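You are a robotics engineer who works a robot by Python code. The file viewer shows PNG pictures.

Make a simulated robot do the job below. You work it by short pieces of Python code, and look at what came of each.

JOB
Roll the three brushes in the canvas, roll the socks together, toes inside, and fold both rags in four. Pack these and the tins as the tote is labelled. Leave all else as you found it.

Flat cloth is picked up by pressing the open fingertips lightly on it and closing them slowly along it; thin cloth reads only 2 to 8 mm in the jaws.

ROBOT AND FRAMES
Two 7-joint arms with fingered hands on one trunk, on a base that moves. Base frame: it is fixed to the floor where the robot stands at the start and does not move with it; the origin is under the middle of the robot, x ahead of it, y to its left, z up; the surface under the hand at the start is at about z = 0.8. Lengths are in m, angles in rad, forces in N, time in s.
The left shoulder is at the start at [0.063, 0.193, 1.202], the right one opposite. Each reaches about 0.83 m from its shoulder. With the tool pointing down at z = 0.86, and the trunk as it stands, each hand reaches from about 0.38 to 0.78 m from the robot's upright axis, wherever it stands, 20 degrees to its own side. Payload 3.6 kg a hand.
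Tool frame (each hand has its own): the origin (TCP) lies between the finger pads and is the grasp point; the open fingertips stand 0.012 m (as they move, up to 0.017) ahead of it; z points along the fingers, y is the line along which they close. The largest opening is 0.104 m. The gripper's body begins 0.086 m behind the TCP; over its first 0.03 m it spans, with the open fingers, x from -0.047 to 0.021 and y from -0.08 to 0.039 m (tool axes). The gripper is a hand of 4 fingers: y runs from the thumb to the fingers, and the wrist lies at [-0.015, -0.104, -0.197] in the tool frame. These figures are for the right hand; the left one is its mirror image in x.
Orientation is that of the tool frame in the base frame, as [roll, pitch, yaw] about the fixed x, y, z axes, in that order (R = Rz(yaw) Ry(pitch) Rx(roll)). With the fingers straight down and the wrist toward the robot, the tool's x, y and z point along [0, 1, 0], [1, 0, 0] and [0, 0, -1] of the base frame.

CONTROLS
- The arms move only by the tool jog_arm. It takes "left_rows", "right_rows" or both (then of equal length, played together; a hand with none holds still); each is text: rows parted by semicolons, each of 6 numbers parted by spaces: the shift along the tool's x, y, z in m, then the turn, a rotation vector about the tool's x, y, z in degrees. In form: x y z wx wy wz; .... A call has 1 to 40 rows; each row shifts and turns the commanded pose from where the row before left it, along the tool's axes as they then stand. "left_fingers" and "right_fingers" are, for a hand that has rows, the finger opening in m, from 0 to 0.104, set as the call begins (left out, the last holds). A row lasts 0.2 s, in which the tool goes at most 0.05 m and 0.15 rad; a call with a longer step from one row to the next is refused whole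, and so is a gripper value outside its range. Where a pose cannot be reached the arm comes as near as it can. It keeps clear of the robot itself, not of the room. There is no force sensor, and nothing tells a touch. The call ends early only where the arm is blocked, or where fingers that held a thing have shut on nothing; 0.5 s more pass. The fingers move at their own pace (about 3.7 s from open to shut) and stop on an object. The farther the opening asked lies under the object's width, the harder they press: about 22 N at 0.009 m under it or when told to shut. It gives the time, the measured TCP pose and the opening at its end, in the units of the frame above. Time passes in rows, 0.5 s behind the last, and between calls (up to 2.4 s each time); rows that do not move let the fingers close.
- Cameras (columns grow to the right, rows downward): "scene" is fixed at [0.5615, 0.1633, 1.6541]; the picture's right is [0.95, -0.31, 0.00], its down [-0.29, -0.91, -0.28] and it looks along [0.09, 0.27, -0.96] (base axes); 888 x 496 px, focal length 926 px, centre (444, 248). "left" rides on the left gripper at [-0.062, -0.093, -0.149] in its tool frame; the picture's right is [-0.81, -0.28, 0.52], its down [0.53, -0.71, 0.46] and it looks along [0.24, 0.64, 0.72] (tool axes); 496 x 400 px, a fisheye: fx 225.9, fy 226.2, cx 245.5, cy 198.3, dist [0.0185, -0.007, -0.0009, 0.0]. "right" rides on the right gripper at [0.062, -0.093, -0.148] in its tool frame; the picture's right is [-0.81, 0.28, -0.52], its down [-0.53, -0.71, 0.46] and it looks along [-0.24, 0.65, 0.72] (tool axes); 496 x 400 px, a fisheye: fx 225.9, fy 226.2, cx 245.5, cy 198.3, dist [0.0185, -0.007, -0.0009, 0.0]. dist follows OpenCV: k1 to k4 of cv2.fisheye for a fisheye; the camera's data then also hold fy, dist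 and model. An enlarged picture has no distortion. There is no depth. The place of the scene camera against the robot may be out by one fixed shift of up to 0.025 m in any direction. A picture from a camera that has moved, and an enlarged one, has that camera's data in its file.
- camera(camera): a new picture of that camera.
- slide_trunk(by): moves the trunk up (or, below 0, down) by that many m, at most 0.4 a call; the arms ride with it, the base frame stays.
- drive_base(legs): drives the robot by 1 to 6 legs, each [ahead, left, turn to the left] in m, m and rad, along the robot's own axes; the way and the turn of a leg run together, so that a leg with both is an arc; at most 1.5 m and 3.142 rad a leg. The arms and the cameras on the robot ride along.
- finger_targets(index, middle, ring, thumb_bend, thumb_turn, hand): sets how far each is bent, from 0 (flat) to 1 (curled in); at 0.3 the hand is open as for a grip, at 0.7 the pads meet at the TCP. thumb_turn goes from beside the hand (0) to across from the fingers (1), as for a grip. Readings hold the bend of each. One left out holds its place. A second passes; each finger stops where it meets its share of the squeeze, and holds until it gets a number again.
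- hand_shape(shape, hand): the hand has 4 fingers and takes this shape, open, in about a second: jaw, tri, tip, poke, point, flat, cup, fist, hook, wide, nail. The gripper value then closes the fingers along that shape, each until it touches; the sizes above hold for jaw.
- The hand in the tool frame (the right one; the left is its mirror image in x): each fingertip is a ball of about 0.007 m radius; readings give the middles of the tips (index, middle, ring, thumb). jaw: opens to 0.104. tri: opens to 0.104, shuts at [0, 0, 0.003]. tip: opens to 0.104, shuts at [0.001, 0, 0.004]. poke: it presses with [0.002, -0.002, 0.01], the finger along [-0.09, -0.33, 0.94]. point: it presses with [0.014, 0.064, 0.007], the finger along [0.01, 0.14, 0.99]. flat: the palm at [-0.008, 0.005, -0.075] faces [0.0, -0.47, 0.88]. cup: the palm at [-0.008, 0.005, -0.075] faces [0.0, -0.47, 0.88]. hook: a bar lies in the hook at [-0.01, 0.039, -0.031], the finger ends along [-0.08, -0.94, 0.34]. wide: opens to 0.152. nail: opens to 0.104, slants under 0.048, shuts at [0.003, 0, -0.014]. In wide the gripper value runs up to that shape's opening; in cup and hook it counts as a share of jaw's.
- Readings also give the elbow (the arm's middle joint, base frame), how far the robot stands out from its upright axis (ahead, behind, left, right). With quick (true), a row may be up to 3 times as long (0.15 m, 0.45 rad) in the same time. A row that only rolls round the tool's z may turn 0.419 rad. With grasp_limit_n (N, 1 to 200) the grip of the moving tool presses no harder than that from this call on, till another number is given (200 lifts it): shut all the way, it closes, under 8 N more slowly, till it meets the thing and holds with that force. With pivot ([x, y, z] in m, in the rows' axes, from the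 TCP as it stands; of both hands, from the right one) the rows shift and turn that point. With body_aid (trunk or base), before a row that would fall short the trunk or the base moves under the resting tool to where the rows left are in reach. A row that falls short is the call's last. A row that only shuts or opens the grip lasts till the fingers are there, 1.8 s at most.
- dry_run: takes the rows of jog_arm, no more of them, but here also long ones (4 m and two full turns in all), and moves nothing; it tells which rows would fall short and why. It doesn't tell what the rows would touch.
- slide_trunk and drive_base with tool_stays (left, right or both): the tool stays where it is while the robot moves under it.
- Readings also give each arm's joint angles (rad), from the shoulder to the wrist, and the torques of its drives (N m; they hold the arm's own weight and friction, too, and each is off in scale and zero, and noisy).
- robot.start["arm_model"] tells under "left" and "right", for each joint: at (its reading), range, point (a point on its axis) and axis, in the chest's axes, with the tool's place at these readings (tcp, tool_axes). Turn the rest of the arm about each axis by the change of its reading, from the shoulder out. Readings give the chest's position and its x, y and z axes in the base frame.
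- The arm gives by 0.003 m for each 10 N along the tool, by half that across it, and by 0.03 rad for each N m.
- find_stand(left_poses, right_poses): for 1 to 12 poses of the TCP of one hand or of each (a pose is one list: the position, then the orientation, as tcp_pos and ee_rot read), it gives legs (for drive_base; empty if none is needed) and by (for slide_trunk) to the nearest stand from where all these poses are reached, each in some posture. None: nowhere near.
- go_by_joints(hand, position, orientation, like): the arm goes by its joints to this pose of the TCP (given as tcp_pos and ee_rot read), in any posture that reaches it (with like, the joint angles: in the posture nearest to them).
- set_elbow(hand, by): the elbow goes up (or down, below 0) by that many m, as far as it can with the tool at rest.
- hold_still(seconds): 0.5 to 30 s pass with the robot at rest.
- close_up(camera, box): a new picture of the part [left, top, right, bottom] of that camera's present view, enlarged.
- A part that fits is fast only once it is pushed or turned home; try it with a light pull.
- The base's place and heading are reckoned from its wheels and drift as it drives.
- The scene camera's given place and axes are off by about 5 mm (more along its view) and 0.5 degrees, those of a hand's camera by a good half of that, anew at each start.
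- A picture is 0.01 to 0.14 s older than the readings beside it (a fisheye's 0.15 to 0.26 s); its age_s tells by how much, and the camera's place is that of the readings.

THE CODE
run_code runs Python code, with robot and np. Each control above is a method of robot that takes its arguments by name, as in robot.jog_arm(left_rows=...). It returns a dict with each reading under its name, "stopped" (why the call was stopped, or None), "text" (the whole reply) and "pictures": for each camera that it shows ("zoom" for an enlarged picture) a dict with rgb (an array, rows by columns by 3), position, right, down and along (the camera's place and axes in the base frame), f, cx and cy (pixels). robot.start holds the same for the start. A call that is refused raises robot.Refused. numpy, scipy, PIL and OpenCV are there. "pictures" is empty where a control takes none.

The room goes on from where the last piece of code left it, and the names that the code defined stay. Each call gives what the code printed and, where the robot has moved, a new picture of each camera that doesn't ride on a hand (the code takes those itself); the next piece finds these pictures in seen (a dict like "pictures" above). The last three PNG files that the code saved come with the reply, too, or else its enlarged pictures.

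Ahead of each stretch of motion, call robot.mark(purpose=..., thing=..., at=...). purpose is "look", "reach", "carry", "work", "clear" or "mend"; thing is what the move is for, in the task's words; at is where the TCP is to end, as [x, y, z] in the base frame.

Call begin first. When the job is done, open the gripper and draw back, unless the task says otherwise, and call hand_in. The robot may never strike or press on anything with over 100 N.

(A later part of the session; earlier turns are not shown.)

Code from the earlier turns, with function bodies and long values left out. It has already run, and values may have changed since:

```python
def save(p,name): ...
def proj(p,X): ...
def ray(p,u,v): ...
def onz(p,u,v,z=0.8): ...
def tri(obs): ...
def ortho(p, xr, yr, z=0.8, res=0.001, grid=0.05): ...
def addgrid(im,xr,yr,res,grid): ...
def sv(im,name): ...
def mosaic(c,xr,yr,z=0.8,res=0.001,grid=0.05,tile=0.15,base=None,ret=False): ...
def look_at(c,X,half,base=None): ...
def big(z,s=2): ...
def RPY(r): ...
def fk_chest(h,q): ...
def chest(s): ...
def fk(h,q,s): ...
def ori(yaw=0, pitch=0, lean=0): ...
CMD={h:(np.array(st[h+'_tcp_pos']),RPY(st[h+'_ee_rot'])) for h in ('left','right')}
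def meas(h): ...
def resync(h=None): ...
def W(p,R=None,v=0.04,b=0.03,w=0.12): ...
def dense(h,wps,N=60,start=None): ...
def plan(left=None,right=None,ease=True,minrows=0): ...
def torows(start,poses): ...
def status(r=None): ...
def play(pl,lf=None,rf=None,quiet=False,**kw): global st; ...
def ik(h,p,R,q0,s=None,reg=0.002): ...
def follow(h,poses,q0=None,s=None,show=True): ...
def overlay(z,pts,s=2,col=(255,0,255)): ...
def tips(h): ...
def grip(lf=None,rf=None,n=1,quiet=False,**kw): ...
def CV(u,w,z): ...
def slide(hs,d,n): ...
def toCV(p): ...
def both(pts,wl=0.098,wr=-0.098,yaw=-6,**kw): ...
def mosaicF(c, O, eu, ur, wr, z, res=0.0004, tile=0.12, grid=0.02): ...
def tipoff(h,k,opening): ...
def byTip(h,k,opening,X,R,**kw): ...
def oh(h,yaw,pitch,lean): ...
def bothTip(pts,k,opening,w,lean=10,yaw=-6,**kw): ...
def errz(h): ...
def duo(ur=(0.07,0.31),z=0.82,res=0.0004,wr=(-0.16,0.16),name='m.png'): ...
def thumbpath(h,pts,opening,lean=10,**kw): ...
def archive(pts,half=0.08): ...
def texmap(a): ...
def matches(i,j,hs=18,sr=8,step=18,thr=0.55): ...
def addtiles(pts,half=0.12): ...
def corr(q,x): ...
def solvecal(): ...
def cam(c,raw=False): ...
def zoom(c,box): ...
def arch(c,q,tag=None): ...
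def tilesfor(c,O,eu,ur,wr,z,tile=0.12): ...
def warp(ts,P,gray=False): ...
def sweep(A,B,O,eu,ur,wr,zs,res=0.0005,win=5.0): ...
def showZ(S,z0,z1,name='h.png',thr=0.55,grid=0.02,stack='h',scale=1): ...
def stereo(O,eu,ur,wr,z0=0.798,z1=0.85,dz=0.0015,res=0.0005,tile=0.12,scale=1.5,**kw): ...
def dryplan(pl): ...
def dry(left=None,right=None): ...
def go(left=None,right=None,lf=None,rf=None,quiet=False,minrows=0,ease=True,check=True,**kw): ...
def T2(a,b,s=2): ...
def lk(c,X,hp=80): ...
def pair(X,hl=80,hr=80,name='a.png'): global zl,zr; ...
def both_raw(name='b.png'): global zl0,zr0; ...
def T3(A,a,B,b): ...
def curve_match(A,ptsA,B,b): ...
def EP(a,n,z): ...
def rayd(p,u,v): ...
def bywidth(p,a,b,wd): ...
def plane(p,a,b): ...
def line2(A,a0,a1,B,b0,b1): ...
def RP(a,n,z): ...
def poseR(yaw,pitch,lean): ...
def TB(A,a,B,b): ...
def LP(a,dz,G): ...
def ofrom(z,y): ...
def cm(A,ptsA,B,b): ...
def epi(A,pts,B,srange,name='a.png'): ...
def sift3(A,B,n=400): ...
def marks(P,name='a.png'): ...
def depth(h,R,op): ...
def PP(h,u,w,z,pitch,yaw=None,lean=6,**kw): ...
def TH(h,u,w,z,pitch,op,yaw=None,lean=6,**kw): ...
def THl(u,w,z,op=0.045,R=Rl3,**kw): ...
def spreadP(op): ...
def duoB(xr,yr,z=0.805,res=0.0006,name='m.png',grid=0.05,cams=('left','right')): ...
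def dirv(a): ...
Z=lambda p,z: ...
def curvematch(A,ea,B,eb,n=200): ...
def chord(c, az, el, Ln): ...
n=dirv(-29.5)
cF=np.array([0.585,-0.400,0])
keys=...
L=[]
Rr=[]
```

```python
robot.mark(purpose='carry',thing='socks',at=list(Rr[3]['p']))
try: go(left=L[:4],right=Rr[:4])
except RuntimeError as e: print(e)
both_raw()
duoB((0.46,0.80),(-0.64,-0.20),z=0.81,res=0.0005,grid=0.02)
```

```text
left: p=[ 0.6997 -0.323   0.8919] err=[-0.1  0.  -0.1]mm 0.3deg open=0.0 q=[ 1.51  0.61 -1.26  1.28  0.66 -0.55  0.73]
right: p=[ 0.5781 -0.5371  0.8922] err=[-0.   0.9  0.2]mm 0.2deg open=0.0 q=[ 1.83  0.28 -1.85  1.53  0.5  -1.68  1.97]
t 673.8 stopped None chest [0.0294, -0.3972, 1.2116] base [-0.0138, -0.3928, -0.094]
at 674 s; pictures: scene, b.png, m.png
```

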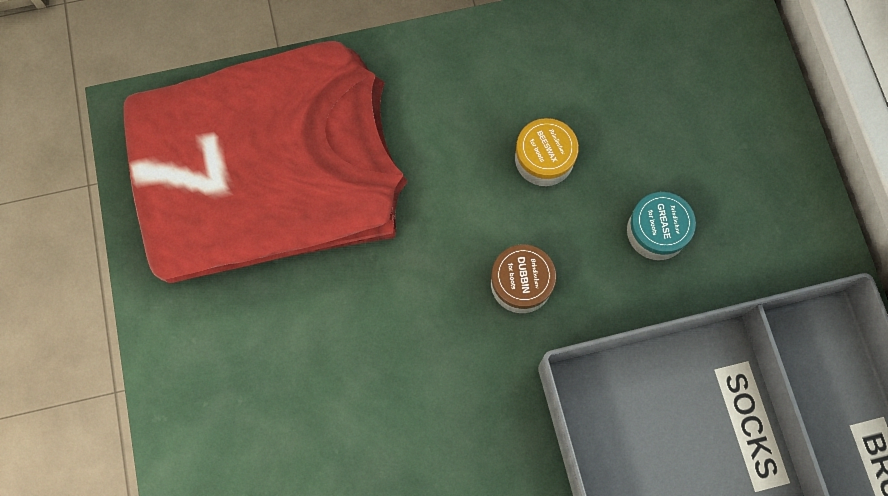

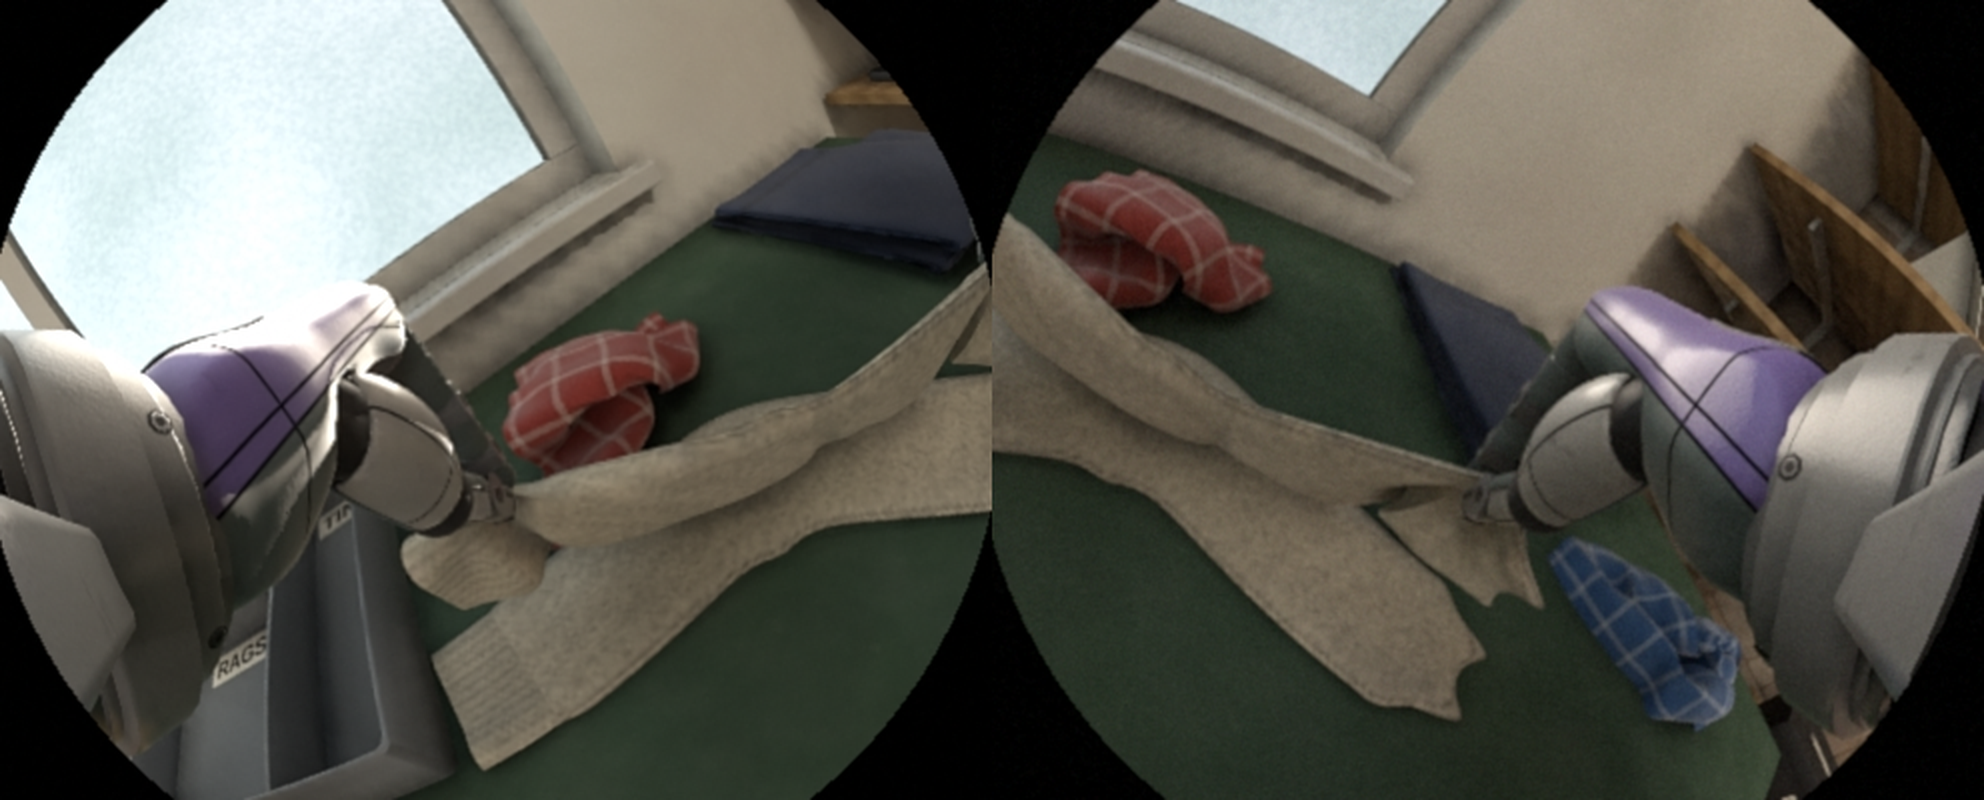

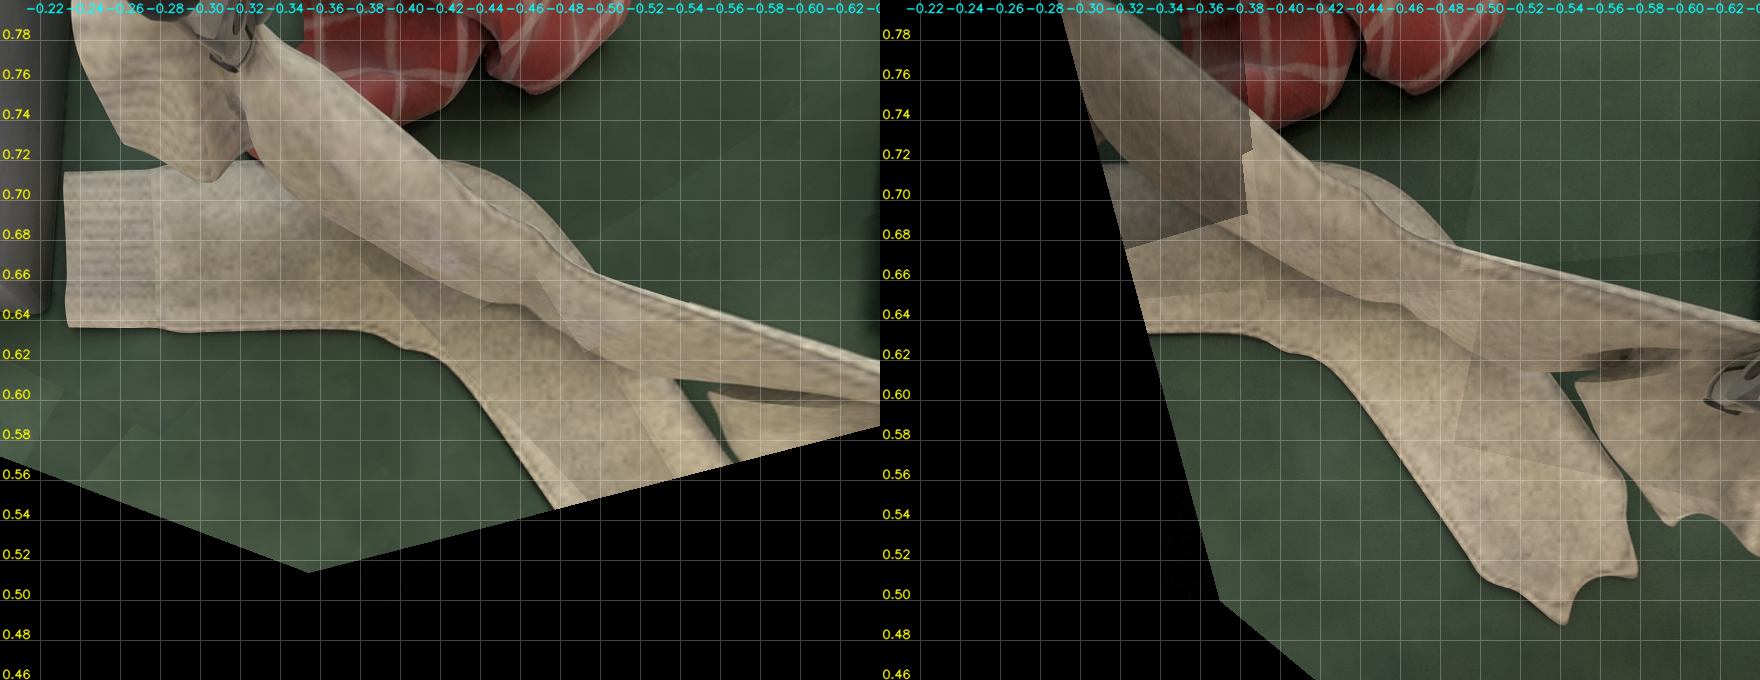

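```python
keys=[(0.048,0.868,(-16,28,5),(-40,28,-3)),(0.018,0.843,(-13,30,5),(-44,30,0)),(0.0,0.830,(-12,30,5),(-46,30,0))]
L=[];Rr=[]
for i,(d,z,ol,orr) in enumerate(keys):
    a,b=chord(Z(cF+d*n,z),-29.5,0,0.247)
    L.append(W(a,oh('left',*ol),v=0.014,b=0.012)); Rr.append(W(b,oh('right',*orr),v=0.014,b=0.012))
robot.mark(purpose='carry',thing='socks',at=list(Rr[-1]['p']))
try: go(left=L,right=Rr)
except RuntimeError as e: print(e)
both_raw()
duoB((0.46,0.80),(-0.64,-0.20),z=0.81,res=0.0005,grid=0.02)
```

```text
left: p=[ 0.6457 -0.292   0.8298] err=[-0.1  0.5 -0.2]mm 0.3deg open=0.0 q=[ 1.03  0.66 -0.92  1.51 -0.06 -0.51  1.12]
right: p=[ 0.5247 -0.5073  0.8303] err=[0.5 0.2 0.3]mm 0.2deg open=0.0 q=[ 1.64  0.13 -1.95  1.48  0.31 -1.92  2.26]
t 676.2 stopped None chest [0.0297, -0.3973, 1.2113] base [-0.0138, -0.3928, -0.094]
at 676 s; pictures: scene, b.png, m.png
```

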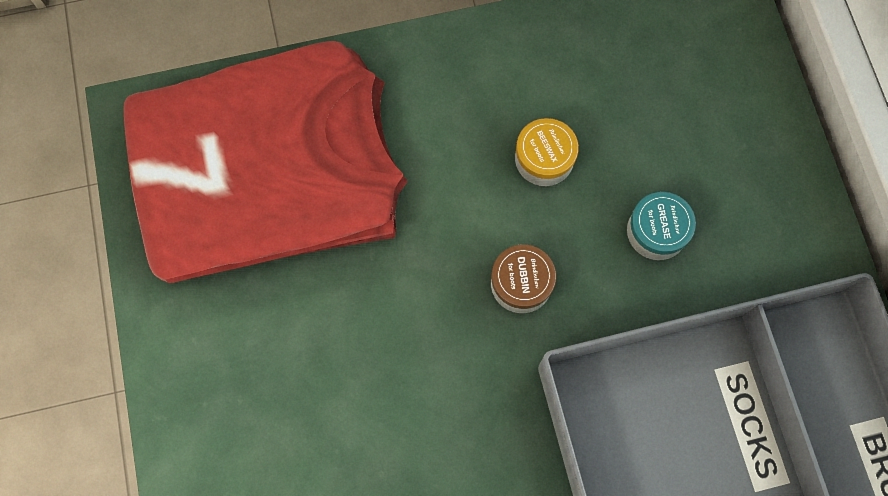

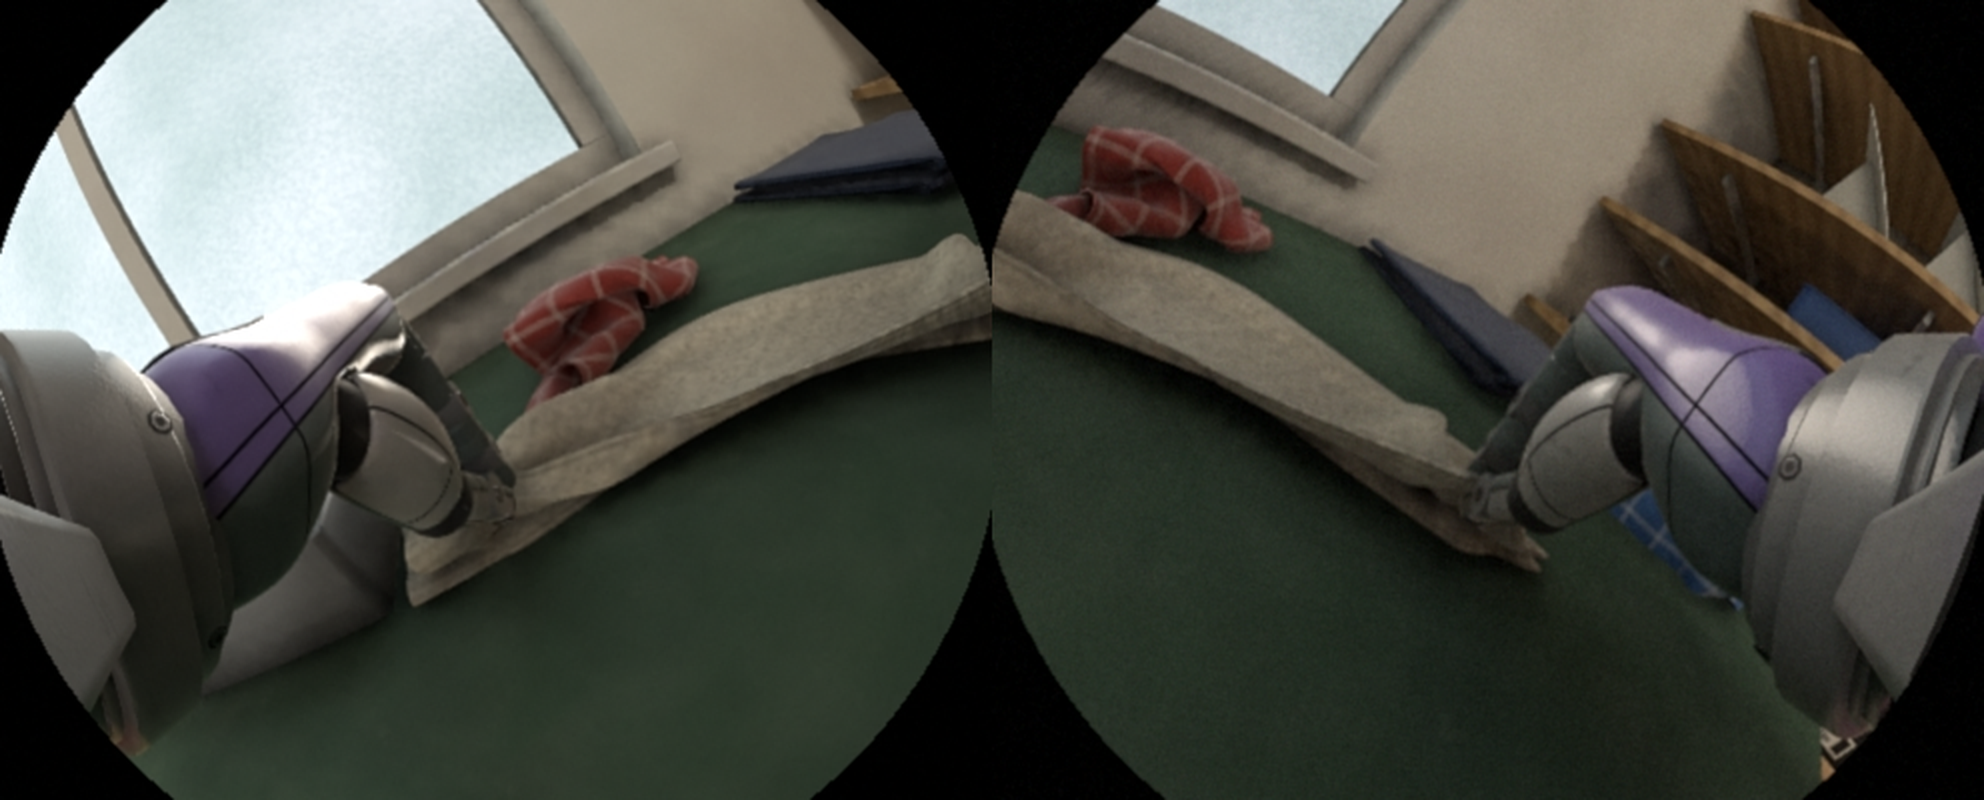

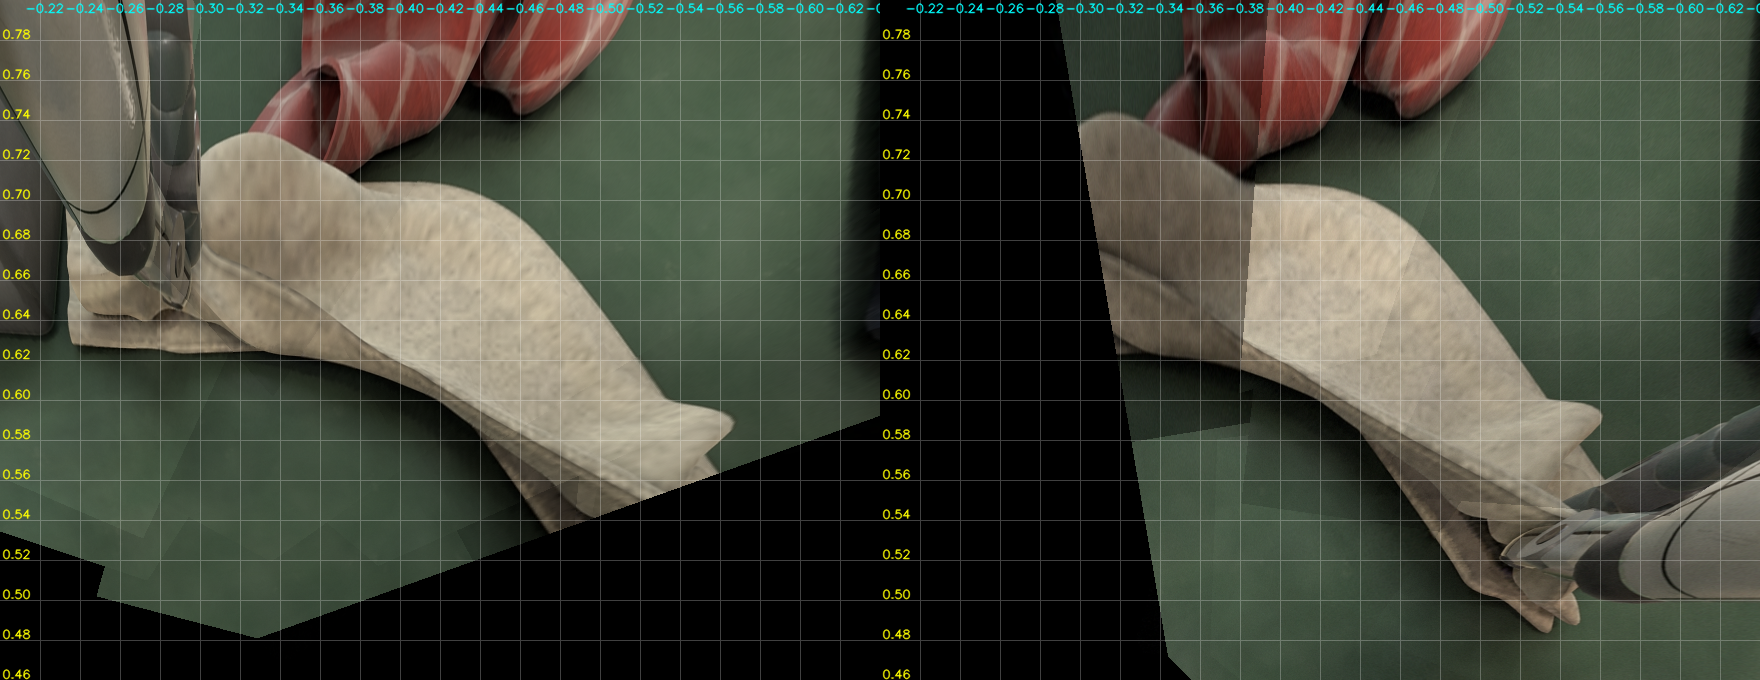

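```python
robot.mark(purpose='clear',thing='socks',at=[0.46,-0.56,0.92])
pl,Rl=CMD['left']; pr,Rrr=CMD['right']
try: go(left=[W(pl+[-0.003,0,-0.002],Rl,v=0.006)],right=[W(pr+[-0.003,0.003,-0.002],Rrr,v=0.006)],lf=0.022,rf=0.022,minrows=2,quiet=True)
except RuntimeError as e: print(e)
L=[W(pl+[-0.02,0.003,0.03],oh('left',-12,24,5),v=0.02),W([0.56,-0.29,0.93],oh('left',-20,0,5),v=0.035)]
Rr=[W(pr+[-0.015,0.012,0.03],oh('right',-40,24,0),v=0.02),W([0.47,-0.56,0.92],oh('right',10,0,3),v=0.035,w=0.14)]
try: go(left=L,right=Rr)
except RuntimeError as e: print(e)
both_raw()
duoB((0.44,0.78),(-0.64,-0.20),z=0.81,res=0.0005,grid=0.02)
```

```text
left: p=[ 0.5597 -0.289   0.9289] err=[-0.3  1.  -1.1]mm 0.3deg open=0.021 q=[ 1.47  0.86 -1.1   1.82  0.94 -1.12  0.68]
right: p=[ 0.4698 -0.5589  0.9203] err=[-0.2  1.1  0.3]mm 0.1deg open=0.0221 q=[ 2.1   0.89 -1.97  2.09  0.82 -0.91  1.27]
t 679.6 stopped None chest [0.0301, -0.3971, 1.2097] base [-0.0138, -0.3928, -0.094]
at 680 s; pictures: scene, b.png, m.png
```

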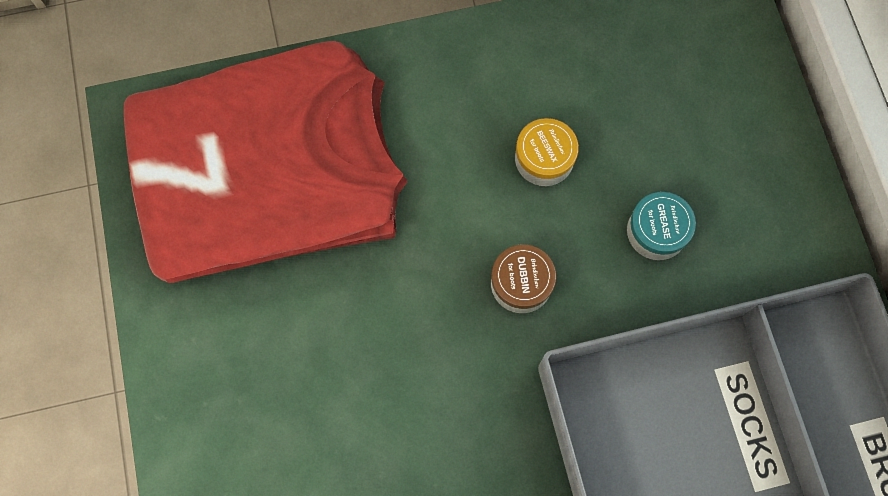

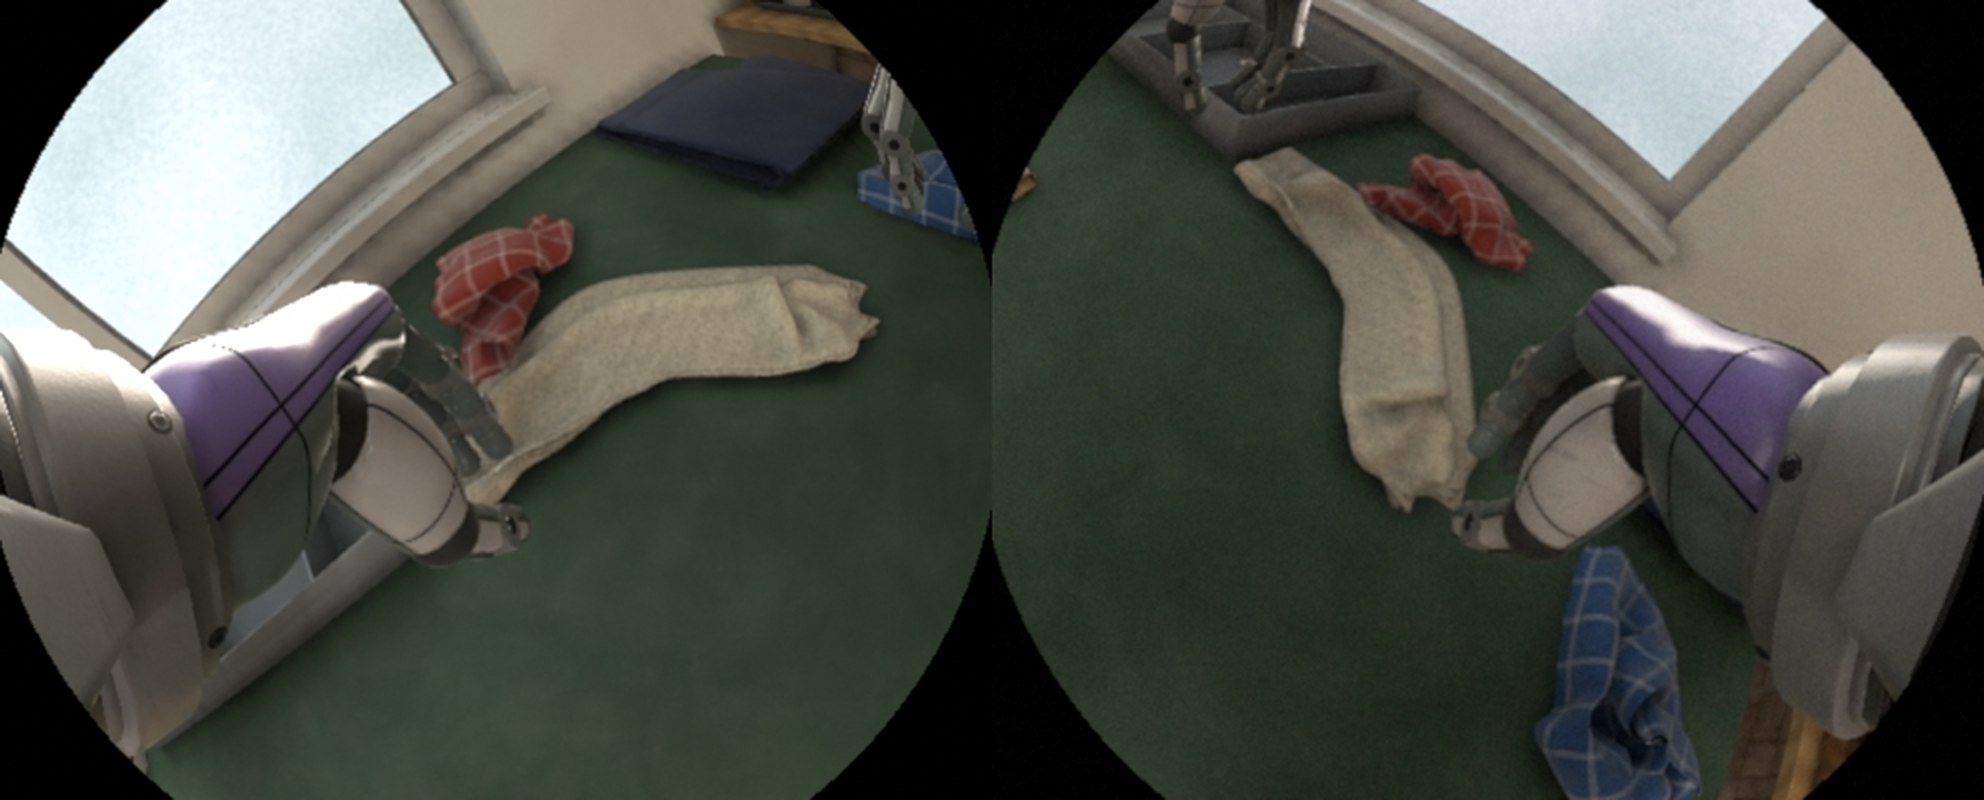

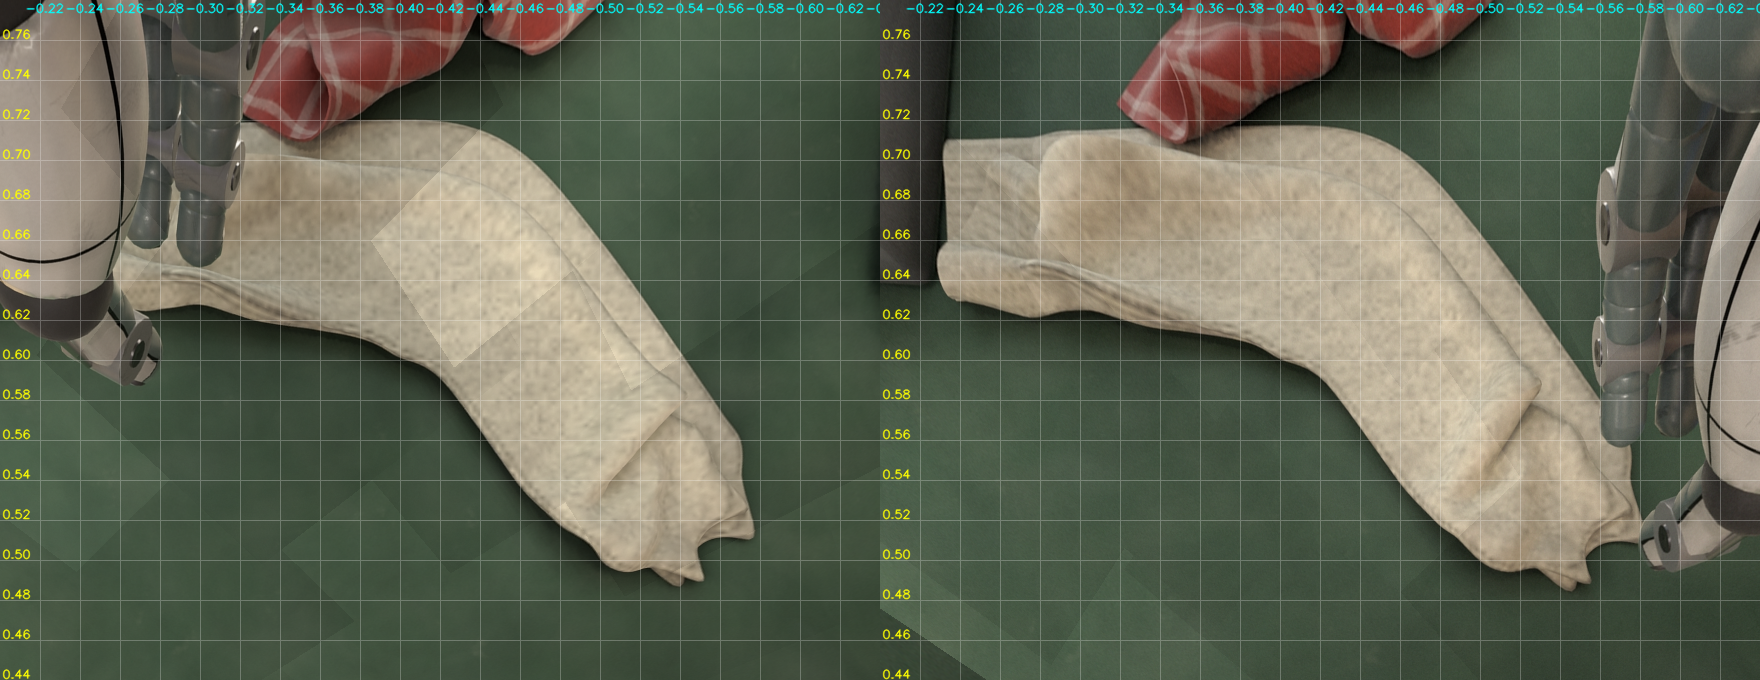

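```python
SO=np.array([0.509,-0.552,0]); SA=36.0
def SV(s,t,z): return SO+s*dirv(SA)+t*dirv(SA+90)+np.array([0,0,z])
def toS(p): d=np.array(p)-SO; return np.round([d@dirv(SA),d@dirv(SA+90),p[2]],4)
RR=oh('right',SA,6,3)
w=byTip('right','thumb',0.04,SV(-0.012,0.003,0.835),RR,v=0.025)
robot.mark(purpose='reach',thing='socks',at=list(w['p']))
go(right=[w],rf=0.04)
print([toS(t) for t in tips('right')])
def duoS(sr,tr=(-0.09,0.09),z=0.81,res=0.0003,name='m.png',cams=('left','right')):
    sv(np.hstack([mosaicF(c,SO,dirv(SA),sr,tr,z,res=res) for c in cams]),name)
duoS((-0.05,0.15))
pair(SV(0.02,0,0.81),40,70)
```

```text
left: p=[ 0.5596 -0.2892  0.9301] err=[-0.4  0.8  0.1]mm 0.2deg open=0.021 q=[ 1.47  0.86 -1.1   1.82  0.94 -1.12  0.68]
right: p=[ 0.5199 -0.5396  0.8411] err=[0.4 1.3 0.2]mm 0.3deg open=0.0391 q=[ 2.02  0.71 -2.19  1.68  0.97 -0.26  0.74]
t 681.0 stopped None chest [0.0296, -0.3973, 1.2112] base [-0.0138, -0.3928, -0.094]
[array([0.043 , 0.0097, 0.8408]), array([ 0.0432, -0.0069,  0.8394]), array([ 0.0434, -0.0243,  0.842 ]), array([-0.011 ,  0.0042,  0.835 ])]
right pic starts at col 992 (992, 992, 3) (992, 992, 3)
at 681 s; pictures: scene, m.png, a.png
```

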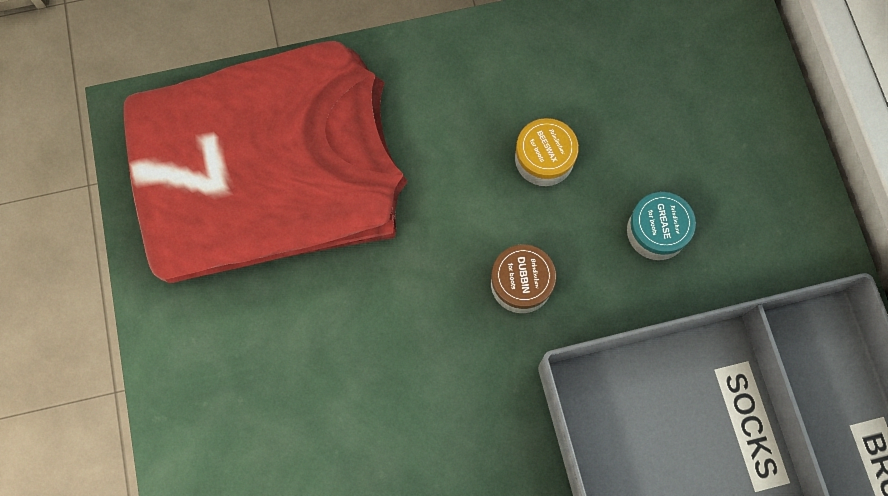

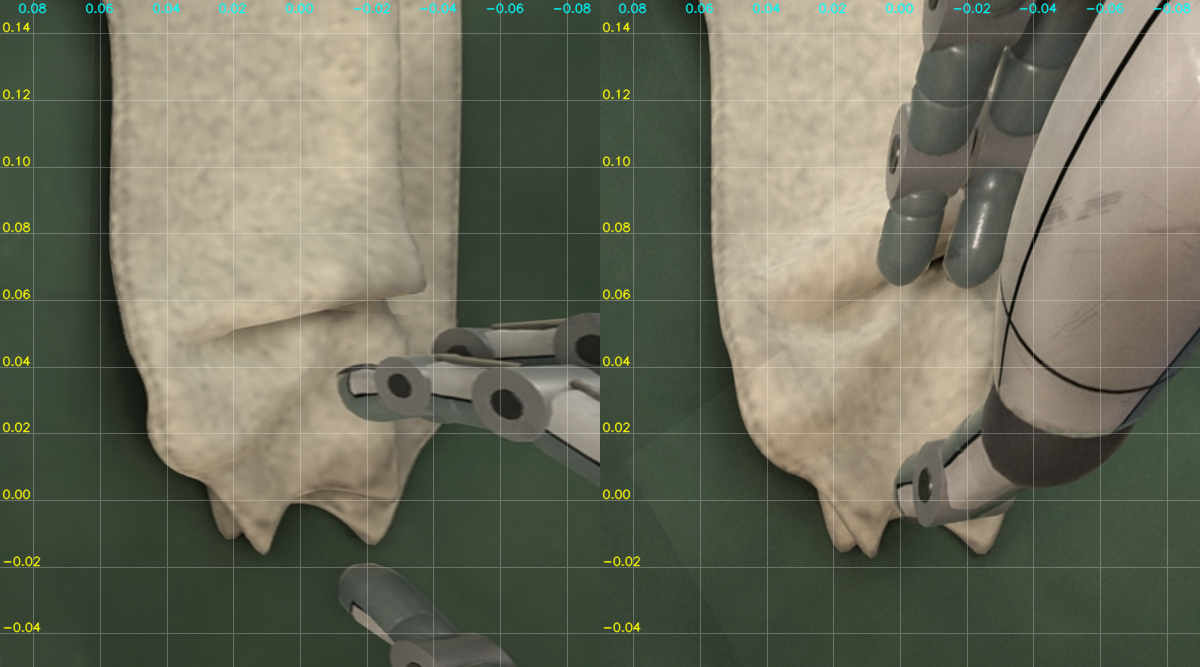

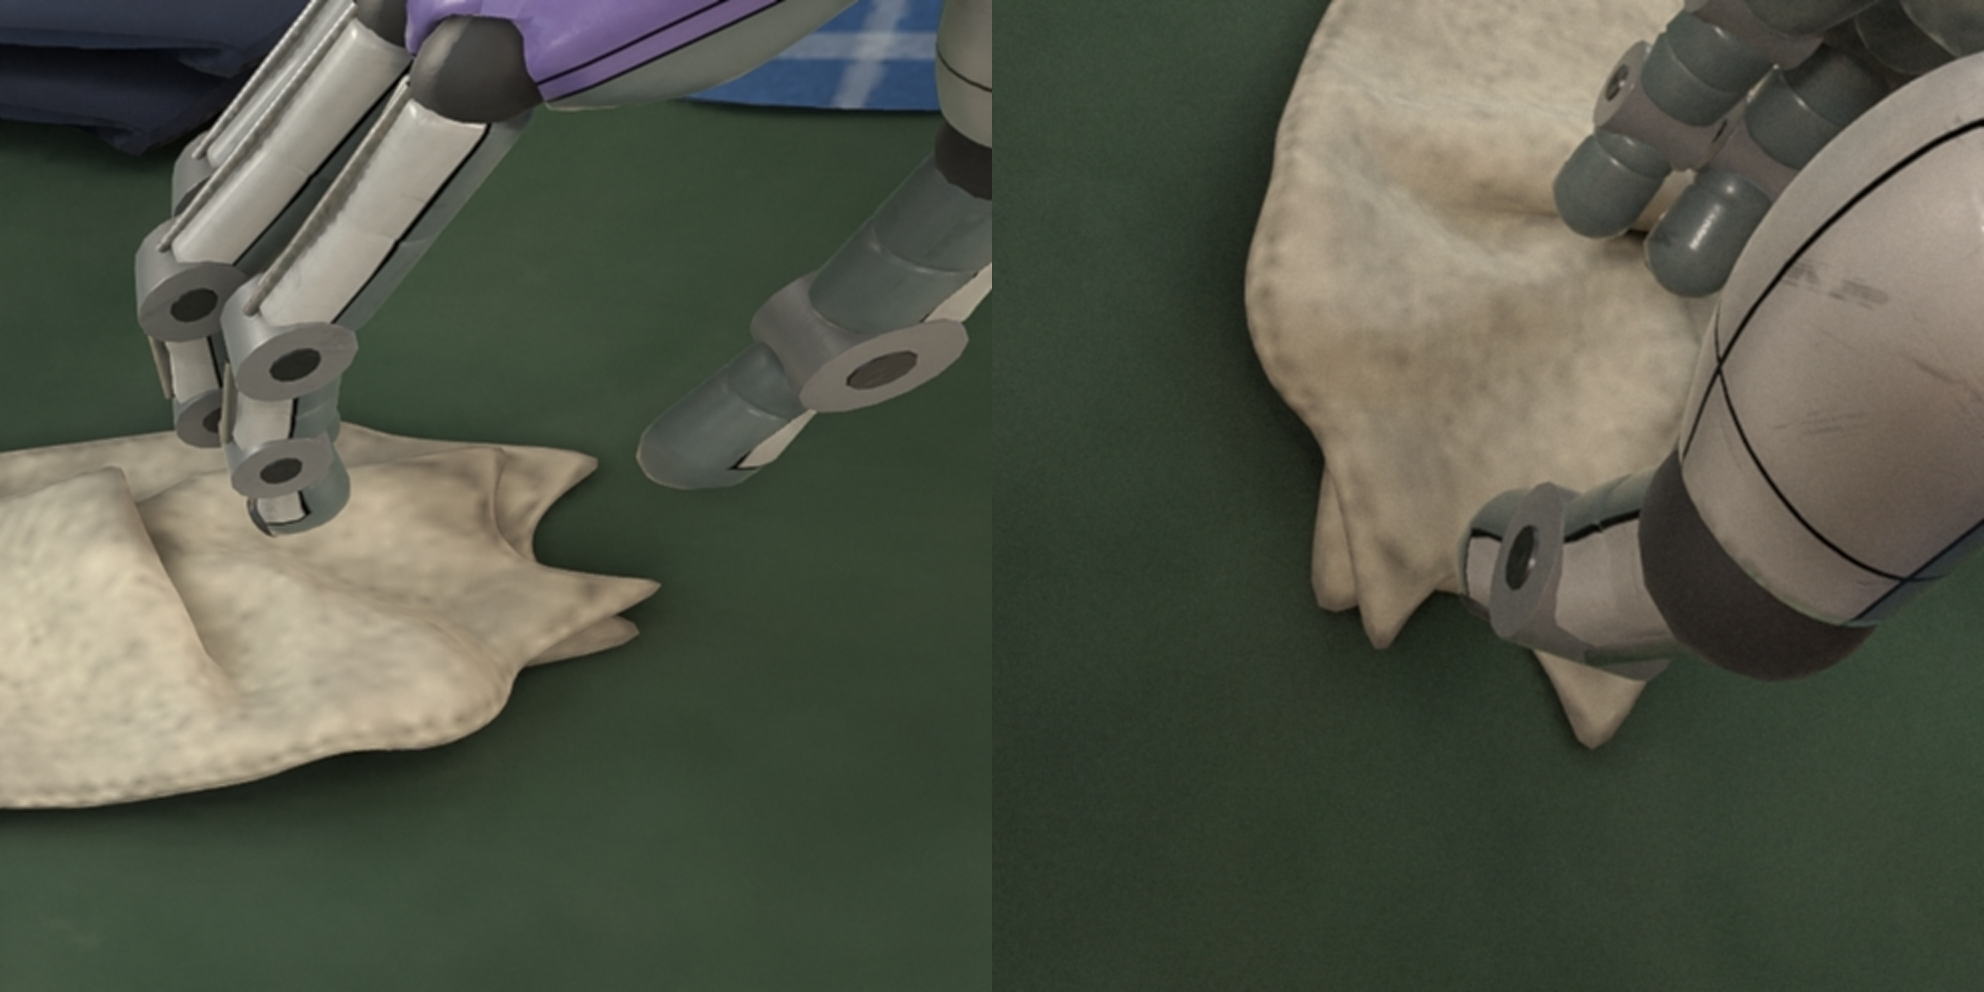

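```python
for yaw in (36,20,0):
    for pit in (40,-60,-75,-90):
        print(yaw,pit,dry(None,[W(SV(0.04,0,0.84),oh('right',yaw,pit,3))]))
print(robot.start['arm_model']['right'])
```

```text
36 40 True
DRY: ['right hand would fall short: row 9, 10, 11 (row 9: the arm is stretched; short by 0.003 m and 0.052 rad; the last pose is in reach with the trunk moved by -0.2 m; with body_aid the robot looks for a place from which the rows are in reach)']
36 -60 False
DRY: ['right hand would fall short: row 9, 10, 11, 12, 13 (row 9: the arm is stretched; short by 0.001 m and 0.07 rad; no clear posture reaches the last pose from here; it does with the base 0.1 m ahead and 0.0 to the left and the trunk moved by -0.15; with body_aid the robot looks for a place from which the rows are in reach)']
36 -75 False
DRY: ['right hand would fall short: row 9, 10, 11, 12, 13, 14, 15 (row 9: the arm is stretched; short by 0.002 m and 0.07 rad; no clear posture reaches the last pose from here; it does with the base 0.2 m ahead and 0.0 to the left and the trunk moved by -0.15; with body_aid the robot looks for a place from which the rows are in reach)']
36 -90 False
20 40 True
DRY: ['right hand would fall short: row 9, 10, 11 (row 9: the arm is stretched; short by 0.002 m and 0.087 rad; the last pose is in reach with the trunk moved by -0.2 m; with body_aid the robot looks for a place from which the rows are in reach)']
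20 -60 False
DRY: ['right hand would fall short: row 9, 10, 11, 12, 13 (row 9: the arm is stretched; short by 0.002 m and 0.105 rad; no clear posture reaches the last pose from here; it does with the base 0.1 m ahead and 0.0 to the left and the trunk moved by -0.15; with body_aid the robot looks for a place from which the rows are in reach)']
20 -75 False
DRY: ['right hand would fall short: row 10, 11, 12, 13, 14, 15, 16 (row 10: the arm is stretched; short by 0.003 m and 0.105 rad; no clear posture reaches the last pose from here; it does with the base 0.2 m ahead and 0.0 to the left and the trunk moved by -0.15; with body_aid the robot looks for a place from which the rows are in reach)']
20 -90 False
0 40 True
DRY: ['right hand would fall short: row 10, 11, 12 (row 10: the arm is stretched; short by 0.002 m and 0.087 rad; the last pose is in reach with the trunk moved by -0.15 m; with body_aid the robot looks for a place from which the rows are in reach)']
0 -60 False
DRY: ['right hand would fall short: row 10, 11, 12, 13, 14 (row 10: the arm is stretched; short by 0.003 m and 0.105 rad; no clear posture reaches the last pose from here; it does with the base 0.1 m ahead and 0.0 to the left and the trunk moved by -0.15; with body_aid the robot looks for a place from which the rows are in reach)']
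0 -75 False
DRY: ['right hand would fall short: row 10, 11, 12, 13, 14, 15, 16 (row 10: the arm is stretched; short by 0.002 m and 0.122 rad; no clear posture reaches the last pose from here; it does with the base 0.2 m ahead and 0.0 to the left and the trunk moved by -0.15; with body_aid the robot looks for a place from which the rows are in reach)']
0 -90 False
{'at': [1.72439, 0.38118, -1.38858, 1.99666, 0.70407, -1.71025, 1.46852], 'range': [[-1.15192, 2.96706], [-0.40143, 2.56563], [-2.56563, 2.56563], [0.03491, 2.51327], [-2.86234, 2.86234], [-2.00713, 2.00713], [-3.00197, 3.00197]], 'point': [[0.02, -0.1246, 0.0], [0.02, -0.1926, 0.0], [0.1059, -0.2274, 0.0133], [0.3159, -0.282, 0.0512], [0.3374, -0.1902, 0.0721], [0.3227, 0.0028, 0.1025], [0.3714, 0.0027, 0.0769]], 'axis': [[0.0, -1.0, 0.0], [0.1531, 0.0, -0.9882], [0.9173, -0.372, 0.1421], [-0.2172, -0.1682, 0.9615], [-0.075, 0.985, 0.1554], [0.4644, -0.1034, 0.8796], [0.8843, -0.0002, -0.4669]], 'slides': [False, False, False, False, False, False, False], 'tcp': [0.5011, 0.0178, -0.0316], 'tool_axes': [[0.0007, 1.0, 0.001], [0.9051, -0.0011, 0.4252], [0.4252, 0.0006, -0.9051]]}
at 681 s; pictures: scene
```

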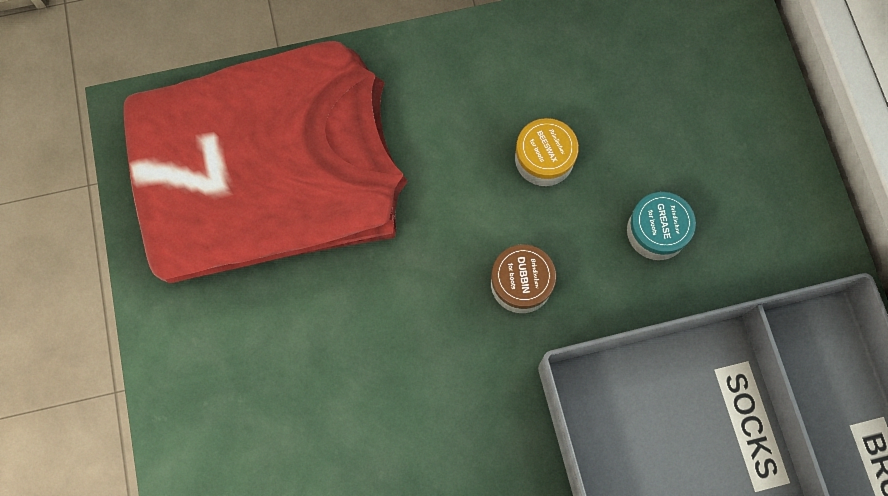

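```python
robot.mark(purpose='reach',thing='socks',at=list(CMD['right'][0]))
st=robot.drive_base(legs=[[0.10,0,0]],tool_stays='both'); resync(); status()
duoS((-0.05,0.15))
for pit in (40,-60,-75):
    print(pit,dry(None,[W(SV(0.02,0,0.84),oh('right',36,pit,3))]))
```

```text
left: p=[ 0.5612 -0.2906  0.9299] err=[0. 0. 0.]mm 0.0deg open=0.021 q=[ 1.36  1.07 -1.1   2.23  0.83 -1.16  0.92]
right: p=[ 0.5203 -0.5409  0.8413] err=[0. 0. 0.]mm 0.0deg open=0.0391 q=[ 1.83  0.96 -1.98  2.08  0.55 -0.53  0.97]
t 683.8 stopped None chest [0.1303, -0.4069, 1.2108] base [0.0878, -0.405, -0.093]
40 True
-60 True
-75 True
at 684 s; pictures: scene, m.png
```

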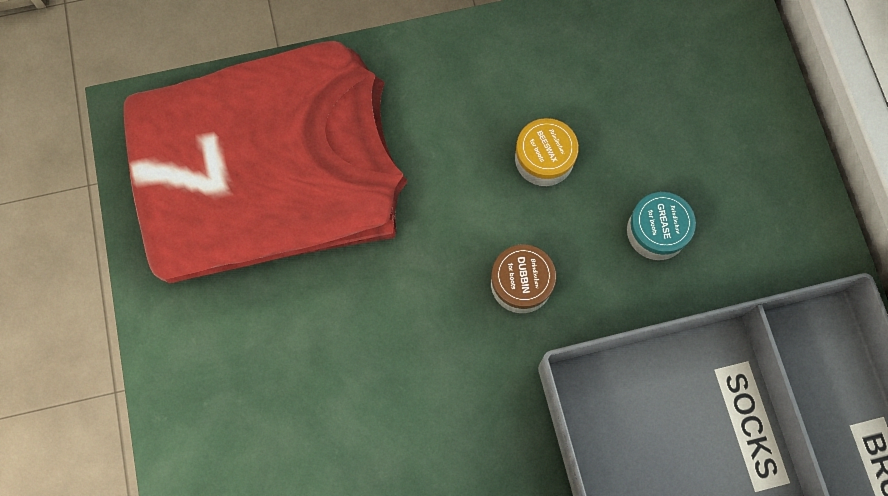

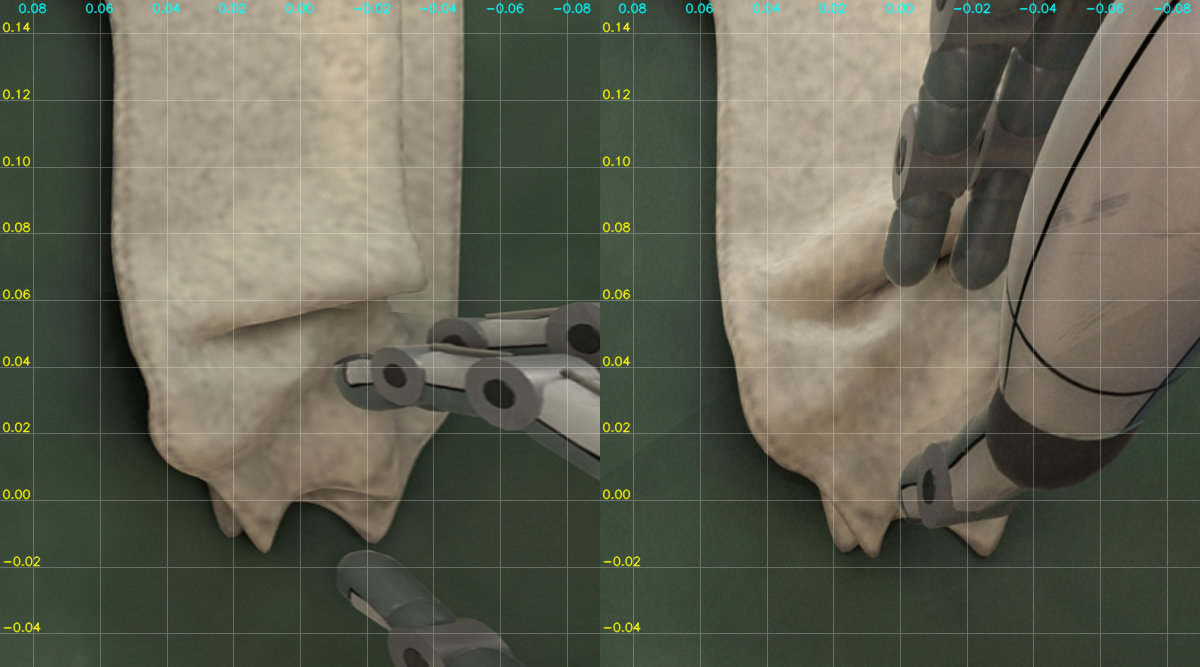

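```python
F=SV(0.041,-0.012,0.8118)
def Rp(op): return oh('right',SA,min(18,np.degrees(np.arcsin(0.0050/(op+0.015)))),3)
w=byTip('right','middle',0.04,F,Rp(0.04),v=0.009)
print([toS(w['p']+w['R']@tipoff('right',k,0.04)) for k in ('index','middle','ring','thumb')])
robot.mark(purpose='reach',thing='socks',at=list(w['p']))
go(right=[w])
print([toS(t) for t in tips('right')])
rows=[]
for k in range(1,9):
    op=max(0.04-0.0054*k,0.002); w=byTip('right','middle',op,F,Rp(op)); rows.append((w['p'],w['R']))
robot.mark(purpose='work',thing='socks',at=list(w['p']))
play({'right':rows},rf=0.0,grasp_limit_n=15)
print([toS(t) for t in tips('right')])
pair(SV(0.025,0,0.815),35,60)
```

```text
[array([0.0409, 0.005 , 0.8127]), array([ 0.041 , -0.012 ,  0.8118]), array([ 0.0407, -0.0292,  0.8149]), array([-0.0139, -0.0011,  0.8084])]
left: p=[ 0.5616 -0.2906  0.9298] err=[ 0.4  0.  -0.1]mm 0.1deg open=0.021 q=[ 1.36  1.07 -1.1   2.23  0.83 -1.16  0.92]
right: p=[ 0.521  -0.545   0.8147] err=[0.6 0.2 0.8]mm 0.3deg open=0.0393 q=[ 1.76  0.94 -1.98  2.02  0.51 -0.5   0.98]
t 685.0 stopped None chest [0.1307, -0.4069, 1.2108] base [0.0879, -0.4051, -0.093]
[array([0.0407, 0.0046, 0.8141]), array([ 0.0408, -0.012 ,  0.8126]), array([ 0.041 , -0.0295,  0.8151]), array([-0.0134, -0.0007,  0.809 ])]
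left: p=[ 0.561  -0.2906  0.9298] err=[-0.2  0.  -0.1]mm 0.0deg open=0.021 q=[ 1.36  1.07 -1.1   2.23  0.83 -1.16  0.92]
right: p=[ 0.5335 -0.5346  0.8169] err=[-1.7 -0.1  3.2]mm 0.5deg open=0.0 q=[ 1.49  0.99 -1.74  2.    0.15 -0.39  1.12]
t 687.1 stopped None chest [0.13, -0.407, 1.2108] base [0.0879, -0.405, -0.093]
[array([0.034 , 0.0051, 0.814 ]), array([ 0.0351, -0.0113,  0.8125]), array([ 0.0301, -0.0283,  0.8143]), array([ 0.0208, -0.0007,  0.8101])]
right pic starts at col 992 (992, 992, 3) (992, 992, 3)
at 688 s; pictures: scene, a.png
```

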